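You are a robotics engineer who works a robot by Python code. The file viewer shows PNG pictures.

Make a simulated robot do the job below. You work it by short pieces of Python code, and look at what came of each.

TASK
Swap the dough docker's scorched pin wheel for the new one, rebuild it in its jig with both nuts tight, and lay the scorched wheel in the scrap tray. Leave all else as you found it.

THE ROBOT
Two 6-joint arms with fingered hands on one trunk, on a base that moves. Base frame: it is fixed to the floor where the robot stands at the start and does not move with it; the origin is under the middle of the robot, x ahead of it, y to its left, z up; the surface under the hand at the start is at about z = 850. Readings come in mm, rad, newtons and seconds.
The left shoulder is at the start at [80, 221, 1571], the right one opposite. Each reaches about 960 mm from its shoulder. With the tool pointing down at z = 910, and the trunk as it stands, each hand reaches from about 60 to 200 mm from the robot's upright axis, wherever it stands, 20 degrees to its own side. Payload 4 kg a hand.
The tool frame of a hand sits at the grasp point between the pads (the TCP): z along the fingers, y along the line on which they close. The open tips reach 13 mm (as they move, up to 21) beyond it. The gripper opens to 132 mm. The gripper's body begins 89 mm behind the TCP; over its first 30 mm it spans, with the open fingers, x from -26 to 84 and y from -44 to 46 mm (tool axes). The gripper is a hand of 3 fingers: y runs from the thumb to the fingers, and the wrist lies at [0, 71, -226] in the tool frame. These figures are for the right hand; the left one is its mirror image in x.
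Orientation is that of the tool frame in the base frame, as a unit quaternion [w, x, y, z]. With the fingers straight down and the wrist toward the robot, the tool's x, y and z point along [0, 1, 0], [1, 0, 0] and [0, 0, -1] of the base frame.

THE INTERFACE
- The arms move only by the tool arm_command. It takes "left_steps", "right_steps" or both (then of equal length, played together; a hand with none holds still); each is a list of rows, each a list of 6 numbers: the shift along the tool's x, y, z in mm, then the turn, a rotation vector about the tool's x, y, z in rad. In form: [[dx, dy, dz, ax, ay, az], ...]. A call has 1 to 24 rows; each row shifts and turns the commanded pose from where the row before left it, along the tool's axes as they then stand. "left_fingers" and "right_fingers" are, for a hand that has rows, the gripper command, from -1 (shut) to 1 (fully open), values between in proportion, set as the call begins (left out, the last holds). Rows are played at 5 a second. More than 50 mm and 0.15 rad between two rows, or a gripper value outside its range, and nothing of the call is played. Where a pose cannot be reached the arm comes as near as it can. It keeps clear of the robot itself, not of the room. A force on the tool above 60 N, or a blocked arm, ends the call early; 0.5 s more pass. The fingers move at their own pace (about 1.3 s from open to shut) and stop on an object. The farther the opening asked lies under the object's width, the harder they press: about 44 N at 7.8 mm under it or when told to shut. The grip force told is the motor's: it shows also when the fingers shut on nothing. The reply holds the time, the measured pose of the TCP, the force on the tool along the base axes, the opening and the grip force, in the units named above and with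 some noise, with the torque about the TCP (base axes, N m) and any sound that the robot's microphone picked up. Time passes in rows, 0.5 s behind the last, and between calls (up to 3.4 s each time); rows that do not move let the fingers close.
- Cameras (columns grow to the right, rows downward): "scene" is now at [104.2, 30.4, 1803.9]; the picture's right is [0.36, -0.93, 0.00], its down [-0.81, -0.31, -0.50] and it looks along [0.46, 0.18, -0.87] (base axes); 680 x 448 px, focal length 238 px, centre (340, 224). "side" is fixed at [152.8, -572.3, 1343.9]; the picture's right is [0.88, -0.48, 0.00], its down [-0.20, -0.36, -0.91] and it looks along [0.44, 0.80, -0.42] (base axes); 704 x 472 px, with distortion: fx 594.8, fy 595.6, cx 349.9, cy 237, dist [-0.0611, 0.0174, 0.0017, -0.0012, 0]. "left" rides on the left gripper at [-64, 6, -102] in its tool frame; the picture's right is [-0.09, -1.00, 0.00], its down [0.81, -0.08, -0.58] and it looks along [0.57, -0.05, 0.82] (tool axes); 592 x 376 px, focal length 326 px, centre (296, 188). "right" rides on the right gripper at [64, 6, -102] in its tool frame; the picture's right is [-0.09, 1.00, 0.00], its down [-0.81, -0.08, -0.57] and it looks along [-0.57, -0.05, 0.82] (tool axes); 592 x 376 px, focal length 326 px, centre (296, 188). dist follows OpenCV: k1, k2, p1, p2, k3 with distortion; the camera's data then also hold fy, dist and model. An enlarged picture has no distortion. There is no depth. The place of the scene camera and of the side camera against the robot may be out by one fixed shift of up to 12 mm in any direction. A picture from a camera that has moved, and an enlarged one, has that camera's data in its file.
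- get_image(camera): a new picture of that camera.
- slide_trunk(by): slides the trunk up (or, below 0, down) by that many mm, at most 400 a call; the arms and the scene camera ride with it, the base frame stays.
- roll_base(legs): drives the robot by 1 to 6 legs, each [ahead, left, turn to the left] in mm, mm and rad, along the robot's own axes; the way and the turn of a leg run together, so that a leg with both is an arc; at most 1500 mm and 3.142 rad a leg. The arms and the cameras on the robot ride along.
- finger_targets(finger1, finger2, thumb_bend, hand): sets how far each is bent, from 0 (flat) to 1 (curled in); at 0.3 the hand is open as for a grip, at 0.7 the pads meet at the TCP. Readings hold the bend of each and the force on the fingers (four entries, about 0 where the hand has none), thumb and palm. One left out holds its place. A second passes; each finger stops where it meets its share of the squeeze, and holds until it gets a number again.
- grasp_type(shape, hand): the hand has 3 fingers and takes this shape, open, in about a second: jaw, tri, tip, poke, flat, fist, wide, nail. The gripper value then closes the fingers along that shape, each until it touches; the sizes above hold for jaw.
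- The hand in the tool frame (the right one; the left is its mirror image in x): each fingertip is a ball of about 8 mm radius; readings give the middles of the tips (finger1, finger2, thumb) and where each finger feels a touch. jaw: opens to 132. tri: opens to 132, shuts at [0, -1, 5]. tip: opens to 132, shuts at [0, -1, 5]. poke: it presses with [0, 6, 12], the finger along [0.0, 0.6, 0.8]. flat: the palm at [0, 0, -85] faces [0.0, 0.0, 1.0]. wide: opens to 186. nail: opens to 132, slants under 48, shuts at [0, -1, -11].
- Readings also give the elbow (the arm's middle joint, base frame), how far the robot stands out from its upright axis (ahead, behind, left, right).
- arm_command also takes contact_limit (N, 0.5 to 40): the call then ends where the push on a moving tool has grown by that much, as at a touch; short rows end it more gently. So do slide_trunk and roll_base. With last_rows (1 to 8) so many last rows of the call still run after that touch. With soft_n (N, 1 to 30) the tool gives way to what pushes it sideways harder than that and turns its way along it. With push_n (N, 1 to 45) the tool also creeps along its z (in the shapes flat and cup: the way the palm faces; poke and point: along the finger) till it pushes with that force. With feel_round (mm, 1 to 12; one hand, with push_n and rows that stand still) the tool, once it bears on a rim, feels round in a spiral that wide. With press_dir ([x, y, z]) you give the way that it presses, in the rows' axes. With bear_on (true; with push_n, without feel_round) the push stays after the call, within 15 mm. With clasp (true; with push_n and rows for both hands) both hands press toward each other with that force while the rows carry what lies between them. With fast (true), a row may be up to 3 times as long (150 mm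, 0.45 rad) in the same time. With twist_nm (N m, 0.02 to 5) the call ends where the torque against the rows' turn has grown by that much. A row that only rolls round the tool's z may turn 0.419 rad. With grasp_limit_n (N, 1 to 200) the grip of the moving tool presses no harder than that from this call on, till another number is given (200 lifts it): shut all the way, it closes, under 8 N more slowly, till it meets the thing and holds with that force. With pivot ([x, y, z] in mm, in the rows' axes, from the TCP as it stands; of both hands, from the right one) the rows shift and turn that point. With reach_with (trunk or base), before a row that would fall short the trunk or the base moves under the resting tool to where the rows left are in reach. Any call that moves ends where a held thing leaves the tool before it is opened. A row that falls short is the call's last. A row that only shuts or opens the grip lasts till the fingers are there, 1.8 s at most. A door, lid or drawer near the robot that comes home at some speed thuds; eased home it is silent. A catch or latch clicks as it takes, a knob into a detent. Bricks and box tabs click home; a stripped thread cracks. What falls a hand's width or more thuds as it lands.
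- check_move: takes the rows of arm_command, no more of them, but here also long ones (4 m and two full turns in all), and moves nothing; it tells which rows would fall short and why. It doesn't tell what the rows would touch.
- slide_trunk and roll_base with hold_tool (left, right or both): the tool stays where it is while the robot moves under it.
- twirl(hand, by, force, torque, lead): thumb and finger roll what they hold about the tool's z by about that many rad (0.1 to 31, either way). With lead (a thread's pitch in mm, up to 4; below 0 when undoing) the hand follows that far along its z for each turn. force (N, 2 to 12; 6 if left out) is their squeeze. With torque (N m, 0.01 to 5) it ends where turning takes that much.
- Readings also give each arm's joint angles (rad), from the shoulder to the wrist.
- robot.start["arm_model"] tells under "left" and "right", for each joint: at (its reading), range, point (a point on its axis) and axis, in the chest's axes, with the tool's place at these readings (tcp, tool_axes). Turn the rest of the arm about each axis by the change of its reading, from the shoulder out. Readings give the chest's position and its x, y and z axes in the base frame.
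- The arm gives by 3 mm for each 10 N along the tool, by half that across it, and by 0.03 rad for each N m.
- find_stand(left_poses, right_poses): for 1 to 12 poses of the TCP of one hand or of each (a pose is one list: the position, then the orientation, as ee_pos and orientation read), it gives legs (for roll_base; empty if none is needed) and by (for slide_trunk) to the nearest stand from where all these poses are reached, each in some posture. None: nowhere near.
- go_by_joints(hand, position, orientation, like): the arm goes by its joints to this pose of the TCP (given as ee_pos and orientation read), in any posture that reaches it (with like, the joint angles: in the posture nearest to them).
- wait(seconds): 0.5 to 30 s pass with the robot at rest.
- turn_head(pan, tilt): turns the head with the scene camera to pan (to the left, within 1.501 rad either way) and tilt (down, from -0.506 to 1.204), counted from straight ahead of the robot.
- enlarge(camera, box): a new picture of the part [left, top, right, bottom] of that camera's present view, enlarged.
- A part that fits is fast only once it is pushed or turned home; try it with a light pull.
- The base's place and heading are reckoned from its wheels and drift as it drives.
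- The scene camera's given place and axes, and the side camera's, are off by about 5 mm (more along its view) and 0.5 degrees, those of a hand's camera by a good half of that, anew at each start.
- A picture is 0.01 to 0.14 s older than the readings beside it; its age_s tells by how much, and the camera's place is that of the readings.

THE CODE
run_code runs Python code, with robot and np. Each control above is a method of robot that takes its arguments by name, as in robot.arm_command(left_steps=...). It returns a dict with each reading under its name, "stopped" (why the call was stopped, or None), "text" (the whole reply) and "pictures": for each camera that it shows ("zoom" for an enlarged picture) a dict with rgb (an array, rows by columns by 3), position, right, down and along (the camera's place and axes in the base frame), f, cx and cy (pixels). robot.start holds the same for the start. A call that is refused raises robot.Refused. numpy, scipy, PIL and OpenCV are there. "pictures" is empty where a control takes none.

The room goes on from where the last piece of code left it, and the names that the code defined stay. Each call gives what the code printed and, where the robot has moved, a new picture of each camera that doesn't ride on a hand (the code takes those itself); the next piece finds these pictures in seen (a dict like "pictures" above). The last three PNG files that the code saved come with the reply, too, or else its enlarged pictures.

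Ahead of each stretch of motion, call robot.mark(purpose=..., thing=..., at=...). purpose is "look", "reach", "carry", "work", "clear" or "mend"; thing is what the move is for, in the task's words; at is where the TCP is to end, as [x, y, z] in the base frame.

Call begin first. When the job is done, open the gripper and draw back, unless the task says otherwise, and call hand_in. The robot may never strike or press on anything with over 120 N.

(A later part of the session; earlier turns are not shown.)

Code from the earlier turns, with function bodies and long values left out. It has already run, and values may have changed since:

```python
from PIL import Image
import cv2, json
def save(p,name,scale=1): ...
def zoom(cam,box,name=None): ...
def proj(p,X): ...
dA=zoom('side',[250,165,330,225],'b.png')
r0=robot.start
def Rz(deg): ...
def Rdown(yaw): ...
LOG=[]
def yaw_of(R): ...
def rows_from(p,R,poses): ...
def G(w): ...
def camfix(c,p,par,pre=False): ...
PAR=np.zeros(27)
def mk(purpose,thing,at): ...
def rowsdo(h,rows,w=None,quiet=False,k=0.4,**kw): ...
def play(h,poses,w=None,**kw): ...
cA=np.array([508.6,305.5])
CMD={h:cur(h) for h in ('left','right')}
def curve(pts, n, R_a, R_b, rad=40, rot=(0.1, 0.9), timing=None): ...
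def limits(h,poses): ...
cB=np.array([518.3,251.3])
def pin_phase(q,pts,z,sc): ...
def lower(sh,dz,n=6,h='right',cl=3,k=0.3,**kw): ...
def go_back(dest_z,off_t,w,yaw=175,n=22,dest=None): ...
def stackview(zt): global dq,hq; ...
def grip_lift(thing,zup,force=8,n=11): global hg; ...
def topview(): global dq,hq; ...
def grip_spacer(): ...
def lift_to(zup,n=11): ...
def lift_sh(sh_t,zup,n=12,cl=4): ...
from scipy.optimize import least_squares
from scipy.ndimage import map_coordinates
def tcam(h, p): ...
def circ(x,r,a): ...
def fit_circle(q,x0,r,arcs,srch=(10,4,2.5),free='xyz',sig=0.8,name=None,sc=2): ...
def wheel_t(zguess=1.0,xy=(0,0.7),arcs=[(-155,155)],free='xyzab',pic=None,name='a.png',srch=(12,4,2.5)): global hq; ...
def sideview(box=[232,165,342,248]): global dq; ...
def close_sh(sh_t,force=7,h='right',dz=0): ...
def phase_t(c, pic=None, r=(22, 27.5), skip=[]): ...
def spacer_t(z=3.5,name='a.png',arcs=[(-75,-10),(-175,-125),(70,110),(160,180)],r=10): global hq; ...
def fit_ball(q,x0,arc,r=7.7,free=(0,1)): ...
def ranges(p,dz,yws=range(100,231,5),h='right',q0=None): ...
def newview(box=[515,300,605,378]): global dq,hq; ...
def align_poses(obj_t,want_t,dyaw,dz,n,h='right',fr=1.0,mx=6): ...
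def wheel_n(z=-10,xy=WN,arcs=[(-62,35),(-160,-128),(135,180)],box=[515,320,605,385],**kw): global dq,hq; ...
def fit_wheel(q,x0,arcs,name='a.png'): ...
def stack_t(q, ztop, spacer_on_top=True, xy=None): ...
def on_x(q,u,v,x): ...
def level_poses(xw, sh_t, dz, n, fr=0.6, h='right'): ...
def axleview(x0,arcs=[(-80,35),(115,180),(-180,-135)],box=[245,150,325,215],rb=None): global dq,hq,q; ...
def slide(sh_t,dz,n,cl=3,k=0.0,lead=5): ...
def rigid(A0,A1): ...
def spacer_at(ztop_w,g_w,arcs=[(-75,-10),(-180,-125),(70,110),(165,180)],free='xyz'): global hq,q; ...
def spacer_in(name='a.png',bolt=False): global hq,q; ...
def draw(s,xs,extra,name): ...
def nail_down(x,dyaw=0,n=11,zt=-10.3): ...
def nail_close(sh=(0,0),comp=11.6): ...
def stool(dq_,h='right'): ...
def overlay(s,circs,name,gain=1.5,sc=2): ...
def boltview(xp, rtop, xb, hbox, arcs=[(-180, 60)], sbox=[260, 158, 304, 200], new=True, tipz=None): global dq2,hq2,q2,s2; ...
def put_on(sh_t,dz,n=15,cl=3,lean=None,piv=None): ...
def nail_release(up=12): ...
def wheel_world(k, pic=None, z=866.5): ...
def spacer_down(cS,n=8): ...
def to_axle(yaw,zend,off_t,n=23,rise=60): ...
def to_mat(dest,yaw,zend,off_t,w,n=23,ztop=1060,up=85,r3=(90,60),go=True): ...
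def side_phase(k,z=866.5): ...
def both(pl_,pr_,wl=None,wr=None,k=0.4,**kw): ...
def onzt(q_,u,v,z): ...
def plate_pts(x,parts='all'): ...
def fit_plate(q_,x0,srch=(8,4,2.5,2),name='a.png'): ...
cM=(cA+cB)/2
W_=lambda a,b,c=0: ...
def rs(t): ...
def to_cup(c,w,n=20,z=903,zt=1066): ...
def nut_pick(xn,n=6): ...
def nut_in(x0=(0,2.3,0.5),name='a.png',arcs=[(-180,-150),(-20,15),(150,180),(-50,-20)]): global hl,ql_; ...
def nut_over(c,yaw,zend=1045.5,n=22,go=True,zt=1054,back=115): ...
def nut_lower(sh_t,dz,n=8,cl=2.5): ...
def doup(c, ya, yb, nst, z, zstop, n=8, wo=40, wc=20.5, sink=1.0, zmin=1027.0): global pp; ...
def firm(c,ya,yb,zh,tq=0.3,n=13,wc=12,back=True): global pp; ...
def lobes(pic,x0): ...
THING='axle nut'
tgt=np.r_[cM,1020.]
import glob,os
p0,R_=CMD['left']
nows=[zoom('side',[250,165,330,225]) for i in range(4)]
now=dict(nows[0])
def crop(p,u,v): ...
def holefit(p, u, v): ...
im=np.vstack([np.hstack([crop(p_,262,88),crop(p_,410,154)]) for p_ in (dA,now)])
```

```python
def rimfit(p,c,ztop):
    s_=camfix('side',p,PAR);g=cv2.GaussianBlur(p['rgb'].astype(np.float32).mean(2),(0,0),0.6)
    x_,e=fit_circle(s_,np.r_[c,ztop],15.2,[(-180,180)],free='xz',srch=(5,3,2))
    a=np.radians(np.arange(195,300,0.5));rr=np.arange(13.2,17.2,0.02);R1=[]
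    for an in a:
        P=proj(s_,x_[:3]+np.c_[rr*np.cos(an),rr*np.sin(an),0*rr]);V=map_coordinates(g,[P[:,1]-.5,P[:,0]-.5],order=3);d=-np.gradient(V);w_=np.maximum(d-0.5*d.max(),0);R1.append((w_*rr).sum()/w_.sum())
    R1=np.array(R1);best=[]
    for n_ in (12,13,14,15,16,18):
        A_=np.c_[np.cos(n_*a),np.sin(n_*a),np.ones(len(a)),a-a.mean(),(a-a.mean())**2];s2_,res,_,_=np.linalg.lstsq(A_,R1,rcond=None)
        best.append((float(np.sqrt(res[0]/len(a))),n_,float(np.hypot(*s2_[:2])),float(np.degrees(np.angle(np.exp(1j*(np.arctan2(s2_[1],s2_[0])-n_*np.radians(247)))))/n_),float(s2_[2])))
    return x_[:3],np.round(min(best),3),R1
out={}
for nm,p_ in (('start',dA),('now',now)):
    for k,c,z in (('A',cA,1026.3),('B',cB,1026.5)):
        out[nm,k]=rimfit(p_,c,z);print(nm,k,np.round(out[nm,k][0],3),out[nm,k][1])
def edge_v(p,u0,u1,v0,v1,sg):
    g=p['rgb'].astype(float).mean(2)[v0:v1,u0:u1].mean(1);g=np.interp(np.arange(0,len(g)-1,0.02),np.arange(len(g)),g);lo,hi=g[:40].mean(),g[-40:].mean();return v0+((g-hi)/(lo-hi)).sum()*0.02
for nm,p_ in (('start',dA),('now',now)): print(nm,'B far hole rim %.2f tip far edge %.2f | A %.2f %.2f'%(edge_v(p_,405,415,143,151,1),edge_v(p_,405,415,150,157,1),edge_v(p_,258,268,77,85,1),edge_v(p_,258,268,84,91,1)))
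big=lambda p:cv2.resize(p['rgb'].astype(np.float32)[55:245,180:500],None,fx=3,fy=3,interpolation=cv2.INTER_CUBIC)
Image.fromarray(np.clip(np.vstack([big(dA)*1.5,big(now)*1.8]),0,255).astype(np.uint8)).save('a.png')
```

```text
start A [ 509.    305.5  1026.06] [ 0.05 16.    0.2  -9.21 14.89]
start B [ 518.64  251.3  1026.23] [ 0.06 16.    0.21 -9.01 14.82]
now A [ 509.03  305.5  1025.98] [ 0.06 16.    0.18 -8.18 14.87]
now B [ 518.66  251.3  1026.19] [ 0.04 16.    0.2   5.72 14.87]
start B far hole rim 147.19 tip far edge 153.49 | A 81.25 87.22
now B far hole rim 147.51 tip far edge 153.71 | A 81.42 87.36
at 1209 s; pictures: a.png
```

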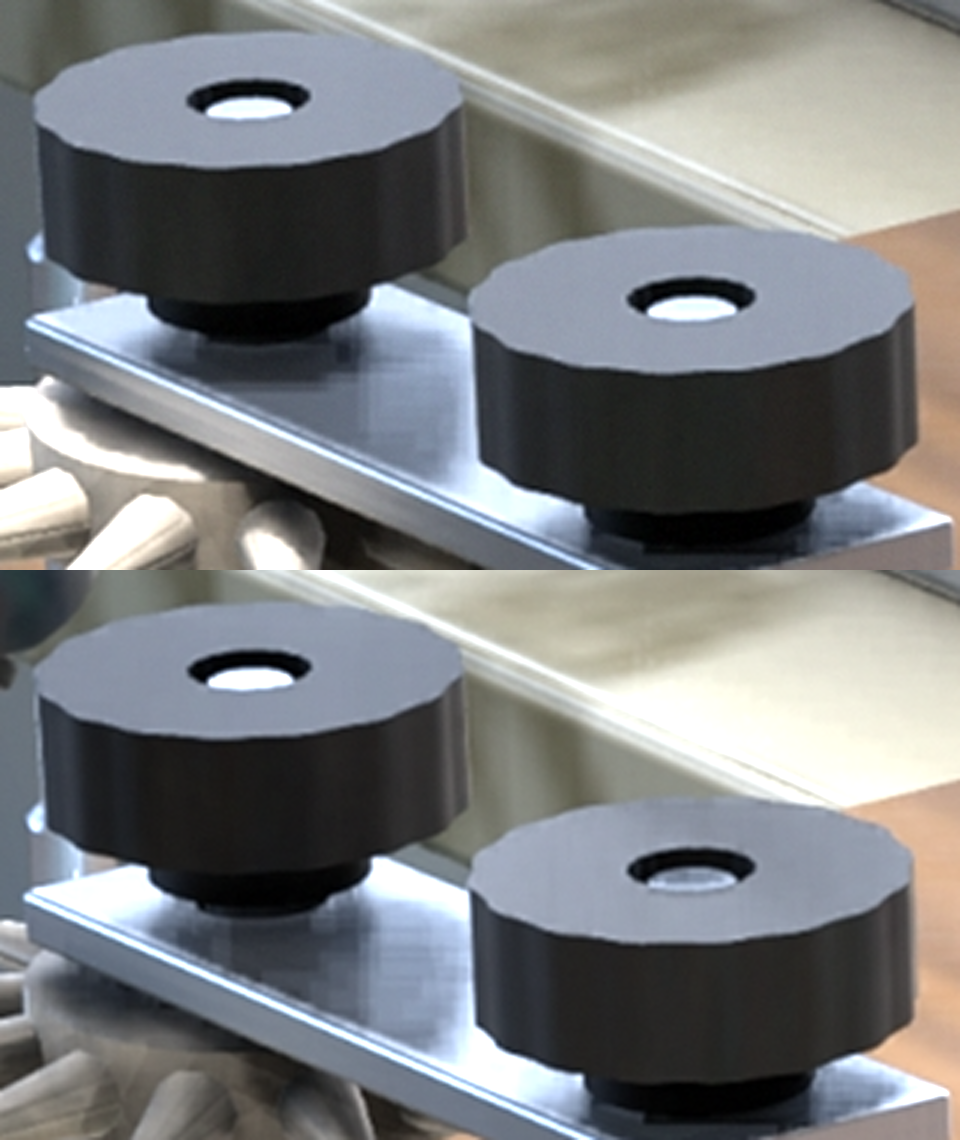

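```python
names=['dA','dA2','dA3','dA4','dA5','dA6','dA7','dA8','dA11','p_']
ims=[]
for n_ in ['dA','dA2','dA3','dA4','dA5','dA6','dA7','dA8','dA11']:
    p_=globals()[n_]
    try: o_=rimfit(p_,cA,1026.3);ob=rimfit(p_,cB,1026.5);print(n_,np.round(o_[0],2),o_[1],'| B',np.round(ob[0],2),ob[1])
    except Exception as e: print(n_,e)
    im=np.clip(p_['rgb'][20:260,130:530].astype(float)*1.5,0,255).astype(np.uint8).copy();cv2.putText(im,n_,(5,20),0,0.7,(255,255,0),2);ims.append(im)
Image.fromarray(np.vstack([np.hstack(ims[i:i+3]) for i in (0,3,6)])).save('a.png')
for l in LOG:
    if 14<l['time_s']<100: print(l['time_s'],l['left_torque'],l['left_finger forces'],l['left_fingertips'],[ (k,v) for k,v in l.items() if k not in r0 and 'touch' not in k and 'allow' not in k and 'mean' not in k])
```

```text
dA [ 509.    305.5  1026.06] [ 0.05 16.    0.2  -9.21 14.89] | B [ 518.64  251.3  1026.23] [ 0.06 16.    0.21 -9.01 14.82]
code241:6: RuntimeWarning: invalid value encountered in scalar divide
  P=proj(s_,x_[:3]+np.c_[rr*np.cos(an),rr*np.sin(an),0*rr]);V=map_coordinates(g,[P[:,1]-.5,P[:,0]-.5],order=3);d=-np.gradient(V);w_=np.maximum(d-0.5*d.max(),0);R1.append((w_*rr).sum()/w_.sum())
dA2 [ 508.91  305.5  1025.72] [nan 12. nan nan nan] | B [ 521.37  251.3  1025.41] [ 0.07 16.    0.23 -9.56 15.31]
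dA3 [ 508.92  305.5  1026.01] [nan 12. nan nan nan] | B [ 518.81  251.3  1026.14] [ 0.05 16.    0.2  -8.77 14.82]
dA4 [ 508.93  305.5  1026.09] [ 0.07 16.    0.2   8.43 14.91] | B [ 518.7   251.3  1026.16] [ 0.05 16.    0.2  -8.76 14.83]
dA5 [ 509.3  305.5 1026.2] [ 0.06 16.    0.19  8.74 14.85] | B [ 518.77  251.3  1026.21] [ 0.05 16.    0.2  -9.05 14.77]
dA6 [ 505.79  305.5  1027.24] [ 0.08 14.    0.1   1.67 13.46] | B [ 516.14  251.3  1027.43] [  0.05  15.     0.13 -11.1   13.51]
dA7 [ 509.26  305.5  1026.12] [ 0.06 16.    0.21  1.19 14.82] | B [ 518.97  251.3  1026.19] [ 0.05 16.    0.21 -9.13 14.81]
dA8 [ 508.92  305.5  1027.04] [  0.06  16.     0.2  -10.66  14.78] | B [ 518.9   251.3  1026.18] [ 0.06 16.    0.2  -8.94 14.83]
dA11 [ 509.63  305.5  1026.51] [ 0.68 18.    0.53 -4.04 15.17] | B [ 519.23  251.3  1026.13] [ 0.06 16.    0.2  -9.48 14.91]
15.0 [-0.08, 0.12, 0.0] [22.2, 21.0, 0.0, 0.0, 39.3, 0.0] [[-12.3, 17.4, 5.1], [11.6, 18.3, 4.2], [0.5, -16.8, 2.1]] []
15.8 [-0.07, 0.15, -0.01] [22.7, 20.8, 0.1, 0.0, 39.5, 0.0] [[-12.2, 17.9, 3.9], [11.6, 18.3, 4.2], [0.5, -16.8, 2.1]] []
16.5 [-0.05, 0.13, -0.03] [22.7, 20.8, 0.0, 0.0, 39.5, 0.0] [[-12.2, 17.9, 3.9], [11.6, 18.3, 4.2], [0.5, -16.8, 2.1]] []
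17.3 [-0.1, 0.13, -0.04] [22.7, 20.6, 0.0, 0.0, 39.4, 0.0] [[-12.2, 17.9, 3.9], [11.6, 18.3, 4.2], [0.5, -16.8, 2.1]] []
74.9 [-0.16, 0.09, 0.05] [0.0, 26.6, 0.1, 0.1, 32.6, 0.0] [[-12.4, -7.5, -4.4], [12.6, 21.1, 5.0], [0.0, -16.2, 0.4]] []
76.3 [-0.01, 0.01, 0.01] [0.0, 0.0, 0.0, 0.0, 0.0, 0.1] [[-11.8, -15.0, -9.0], [11.4, 31.1, 4.7], [0.2, -31.7, 3.5]] []
77.3 [-0.03, 0.02, -0.02] [0.0, 0.0, 0.0, 0.0, 0.0, 0.1] [[-11.8, -15.0, -9.0], [11.4, 31.1, 4.7], [0.2, -31.7, 3.5]] []
79.6 [0.03, 0.01, 0.0] [0.0, 0.1, 0.0, 0.0, 0.0, 0.0] [[-11.6, 29.5, 5.5], [12.0, 29.5, 4.7], [0.2, -29.9, 4.2]] []
81.9 [0.0, 0.12, -0.04] [12.9, 15.0, 0.0, 0.1, 25.7, 0.0] [[-11.9, 15.4, 4.6], [11.8, 17.8, 4.2], [-0.1, -18.8, 1.5]] []
82.8 [-0.01, 0.09, -0.11] [17.0, 16.8, 0.0, 0.0, 30.7, 0.0] [[-11.9, 15.4, 4.6], [11.8, 17.8, 4.2], [-0.1, -18.8, 1.5]] []
83.9 [-0.06, 0.13, -0.06] [18.0, 25.3, 0.1, 0.1, 37.9, 0.0] [[-11.9, 12.8, 2.2], [12.4, 19.2, 4.5], [-0.9, -18.5, 2.0]] []
85.0 [-0.03, 0.06, -0.26] [16.6, 25.7, 0.0, 0.0, 37.2, 0.0] [[-11.6, 11.1, 3.0], [12.2, 18.9, 5.0], [-0.9, -18.5, 2.0]] []
85.9 [-0.09, 0.07, -0.31] [15.8, 26.5, 0.1, 0.0, 37.3, 0.0] [[-11.6, 11.1, 3.0], [12.4, 19.7, 4.8], [-0.9, -18.5, 2.0]] []
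86.8 [-0.07, 0.06, -0.2] [15.7, 26.1, 0.1, 0.1, 37.0, 0.0] [[-11.6, 11.1, 3.0], [12.4, 19.7, 4.8], [-0.9, -18.5, 2.0]] []
87.5 [-0.1, 0.03, -0.05] [14.9, 26.2, 0.0, 0.0, 37.3, 0.0] [[-11.6, 11.1, 3.0], [11.9, 19.1, 5.2], [-0.9, -18.5, 2.0]] []
88.5 [-0.07, 0.0, -0.01] [14.5, 26.6, 0.1, 0.1, 37.7, 0.1] [[-11.6, 11.1, 3.0], [11.4, 19.2, 4.1], [-0.9, -18.5, 2.0]] []
91.2 [0.0, -0.01, 0.02] [0.0, 0.0, 0.0, 0.0, 0.0, 0.1] [[-11.4, 65.2, 6.3], [11.9, 65.3, 6.0], [-0.3, -65.6, 3.9]] []
92.5 [0.08, -0.21, -0.01] [0.0, 0.0, 0.1, 0.1, 3.1, 0.0] [[-11.4, 65.2, 6.3], [11.9, 65.3, 6.0], [-0.3, -65.6, 3.9]] []
97.8 [0.05, -0.22, -0.06] [0.0, 0.1, 0.0, 0.1, 3.5, 0.1] [[-11.4, 65.2, 6.3], [11.9, 65.3, 6.0], [-0.3, -65.6, 3.9]] []
99.0 [0.04, 0.01, 0.0] [0.0, 0.0, 0.0, 0.0, 0.1, 0.0] [[-11.4, 65.2, 6.3], [11.9, 65.3, 6.0], [-0.4, -66.8, 4.7]] []
at 1209 s; pictures: a.png
```

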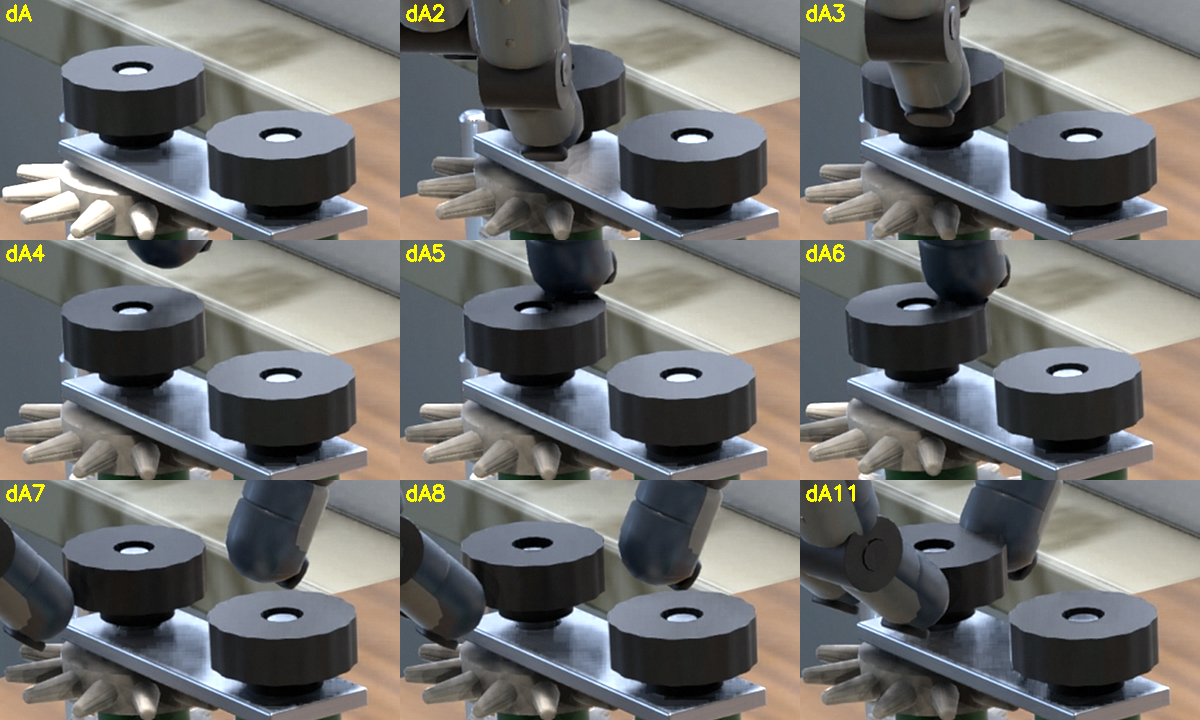

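```python
import inspect
p,R=CMD['left']
print(yaw_of(R))
Rb=Rdown(np.radians(215)) if False else None
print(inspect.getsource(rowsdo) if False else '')
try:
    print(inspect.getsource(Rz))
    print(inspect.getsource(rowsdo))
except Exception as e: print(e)
z1=zoom('side',[200,100,440,340],'a.png')
im=robot.get_image(camera='scene')['pictures']['scene']; save(im,'b.png')
im=robot.get_image(camera='left')['pictures']['left']; save(im,'c.png')
```

```text
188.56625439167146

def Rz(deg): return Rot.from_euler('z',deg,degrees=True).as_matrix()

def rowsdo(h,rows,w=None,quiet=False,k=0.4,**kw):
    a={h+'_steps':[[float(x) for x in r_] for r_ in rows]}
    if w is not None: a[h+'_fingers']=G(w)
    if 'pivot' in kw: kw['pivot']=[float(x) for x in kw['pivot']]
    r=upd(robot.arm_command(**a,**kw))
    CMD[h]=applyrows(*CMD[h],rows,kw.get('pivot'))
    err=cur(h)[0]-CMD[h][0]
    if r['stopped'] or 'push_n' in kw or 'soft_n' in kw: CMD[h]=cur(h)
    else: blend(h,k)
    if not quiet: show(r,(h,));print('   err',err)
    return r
at 1209 s; pictures: a.png, b.png, c.png
```

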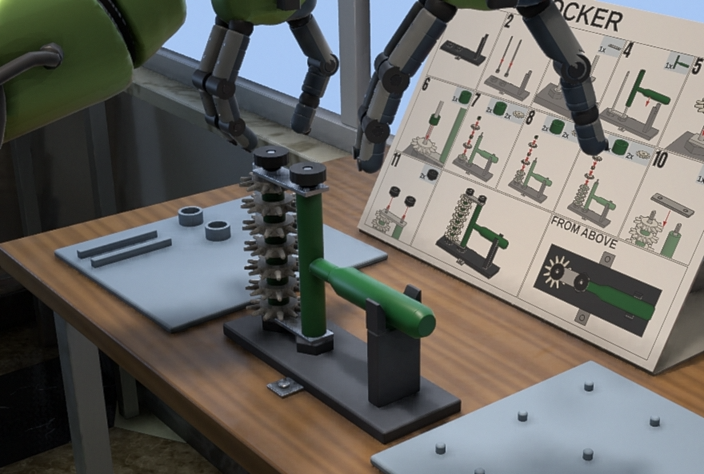

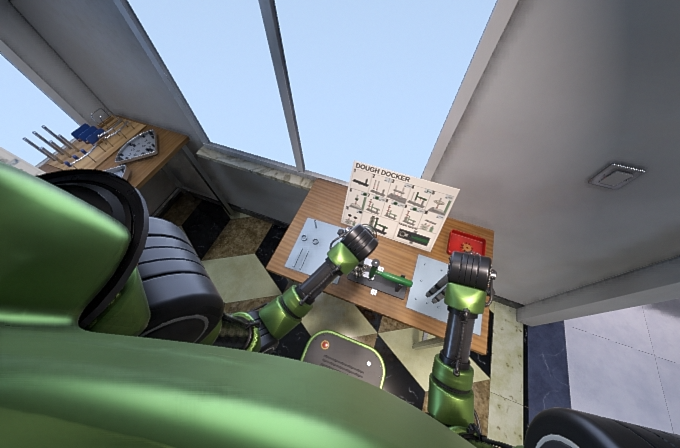

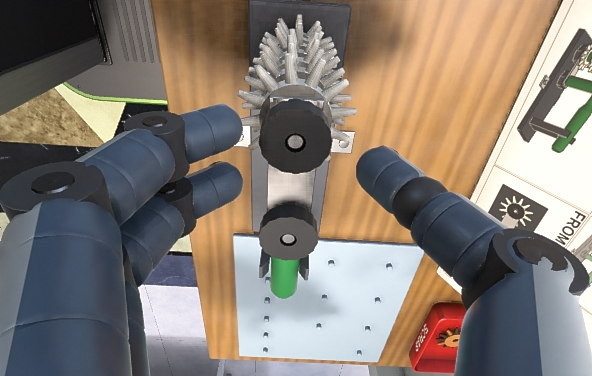

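```python
p,R=CMD['left']
goal=np.array([455,430,1110.])
poses=curve([p,[p[0],p[1],1100],goal],12,R,Rdown(205),rad=30,rot=(0.25,1.0))
lim=limits('left',poses);print(lim)
cm=robot.check_move(left_steps=[[float(x) for x in r_] for r_ in rows_from(*CMD['left'],poses)])
print(cm['text'][:400])
if lim[0]<45 and lim[1]<0.14 and lim[2]>0.05:
    mk('clear','axle nut',goal)
    r=play('left',poses,w=132)
```

```text
(np.float64(24.6), np.float64(0.053), np.float64(0.23), np.float64(0.0))
every row is in reach
left fingertips at the last pose, as now bent (base frame): [[423.0, 428.0, 1105.0], [433.0, 406.0, 1105.0], [481.0, 442.0, 1106.0]]
t 1212.1 stopped: None
left pos [453.0, 431.3, 1110.1] yaw 204.5 tilt [0.32 0.07] F [0.1, 0.3, -0.6] T [-0.04, 0.01, -0.01] w 131.9 gf 0.0 tip
   tips [[-12.6, 74.8, 5.4], [12.3, 73.3, 5.2], [-0.1, -75.0, 4.0]] ff [0.1, 0.1, 0.1, 0.1, 0.1, 0.0] q [-0.168, -0.295, 0.0, 2.344, -0.269, -1.396, -2.766]
{"left joints allow a turn about the tool's z of": [0.175, -1.047]}
   err [-2.   1.3  0.1]
at 1212 s; pictures: scene, side
```

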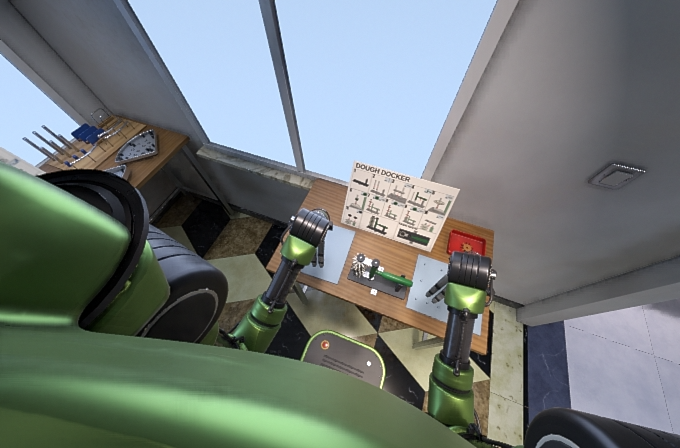

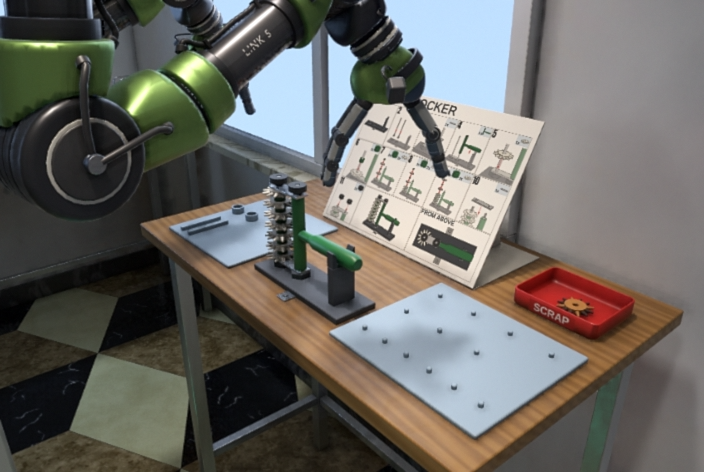

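```python
z1=zoom('side',[235,160,385,325],'a.png')
z2=zoom('side',[500,250,650,350],'b.png')
z3=zoom('scene',[270,170,500,330],'c.png')
```

```text
at 1212 s; pictures: a.png, b.png, c.png
```

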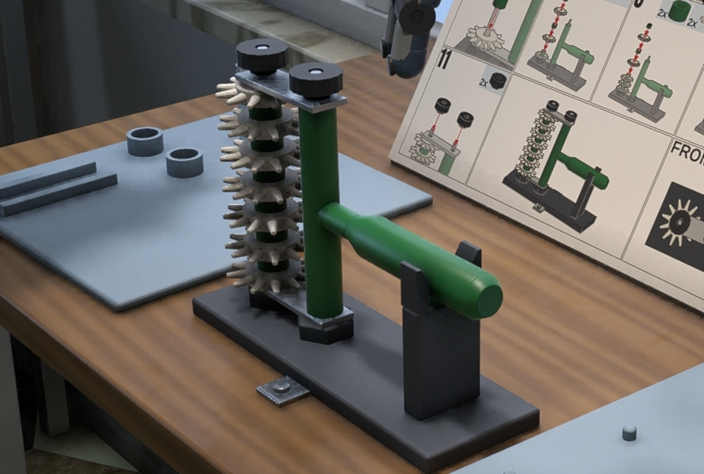

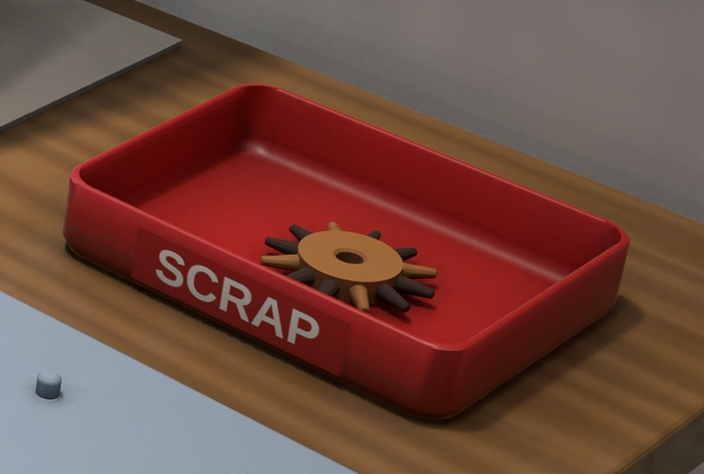

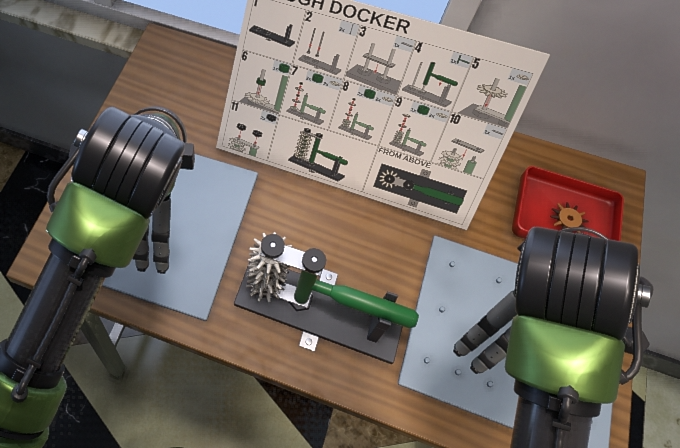

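Request:
hand_in()

```text
Handed in.
```

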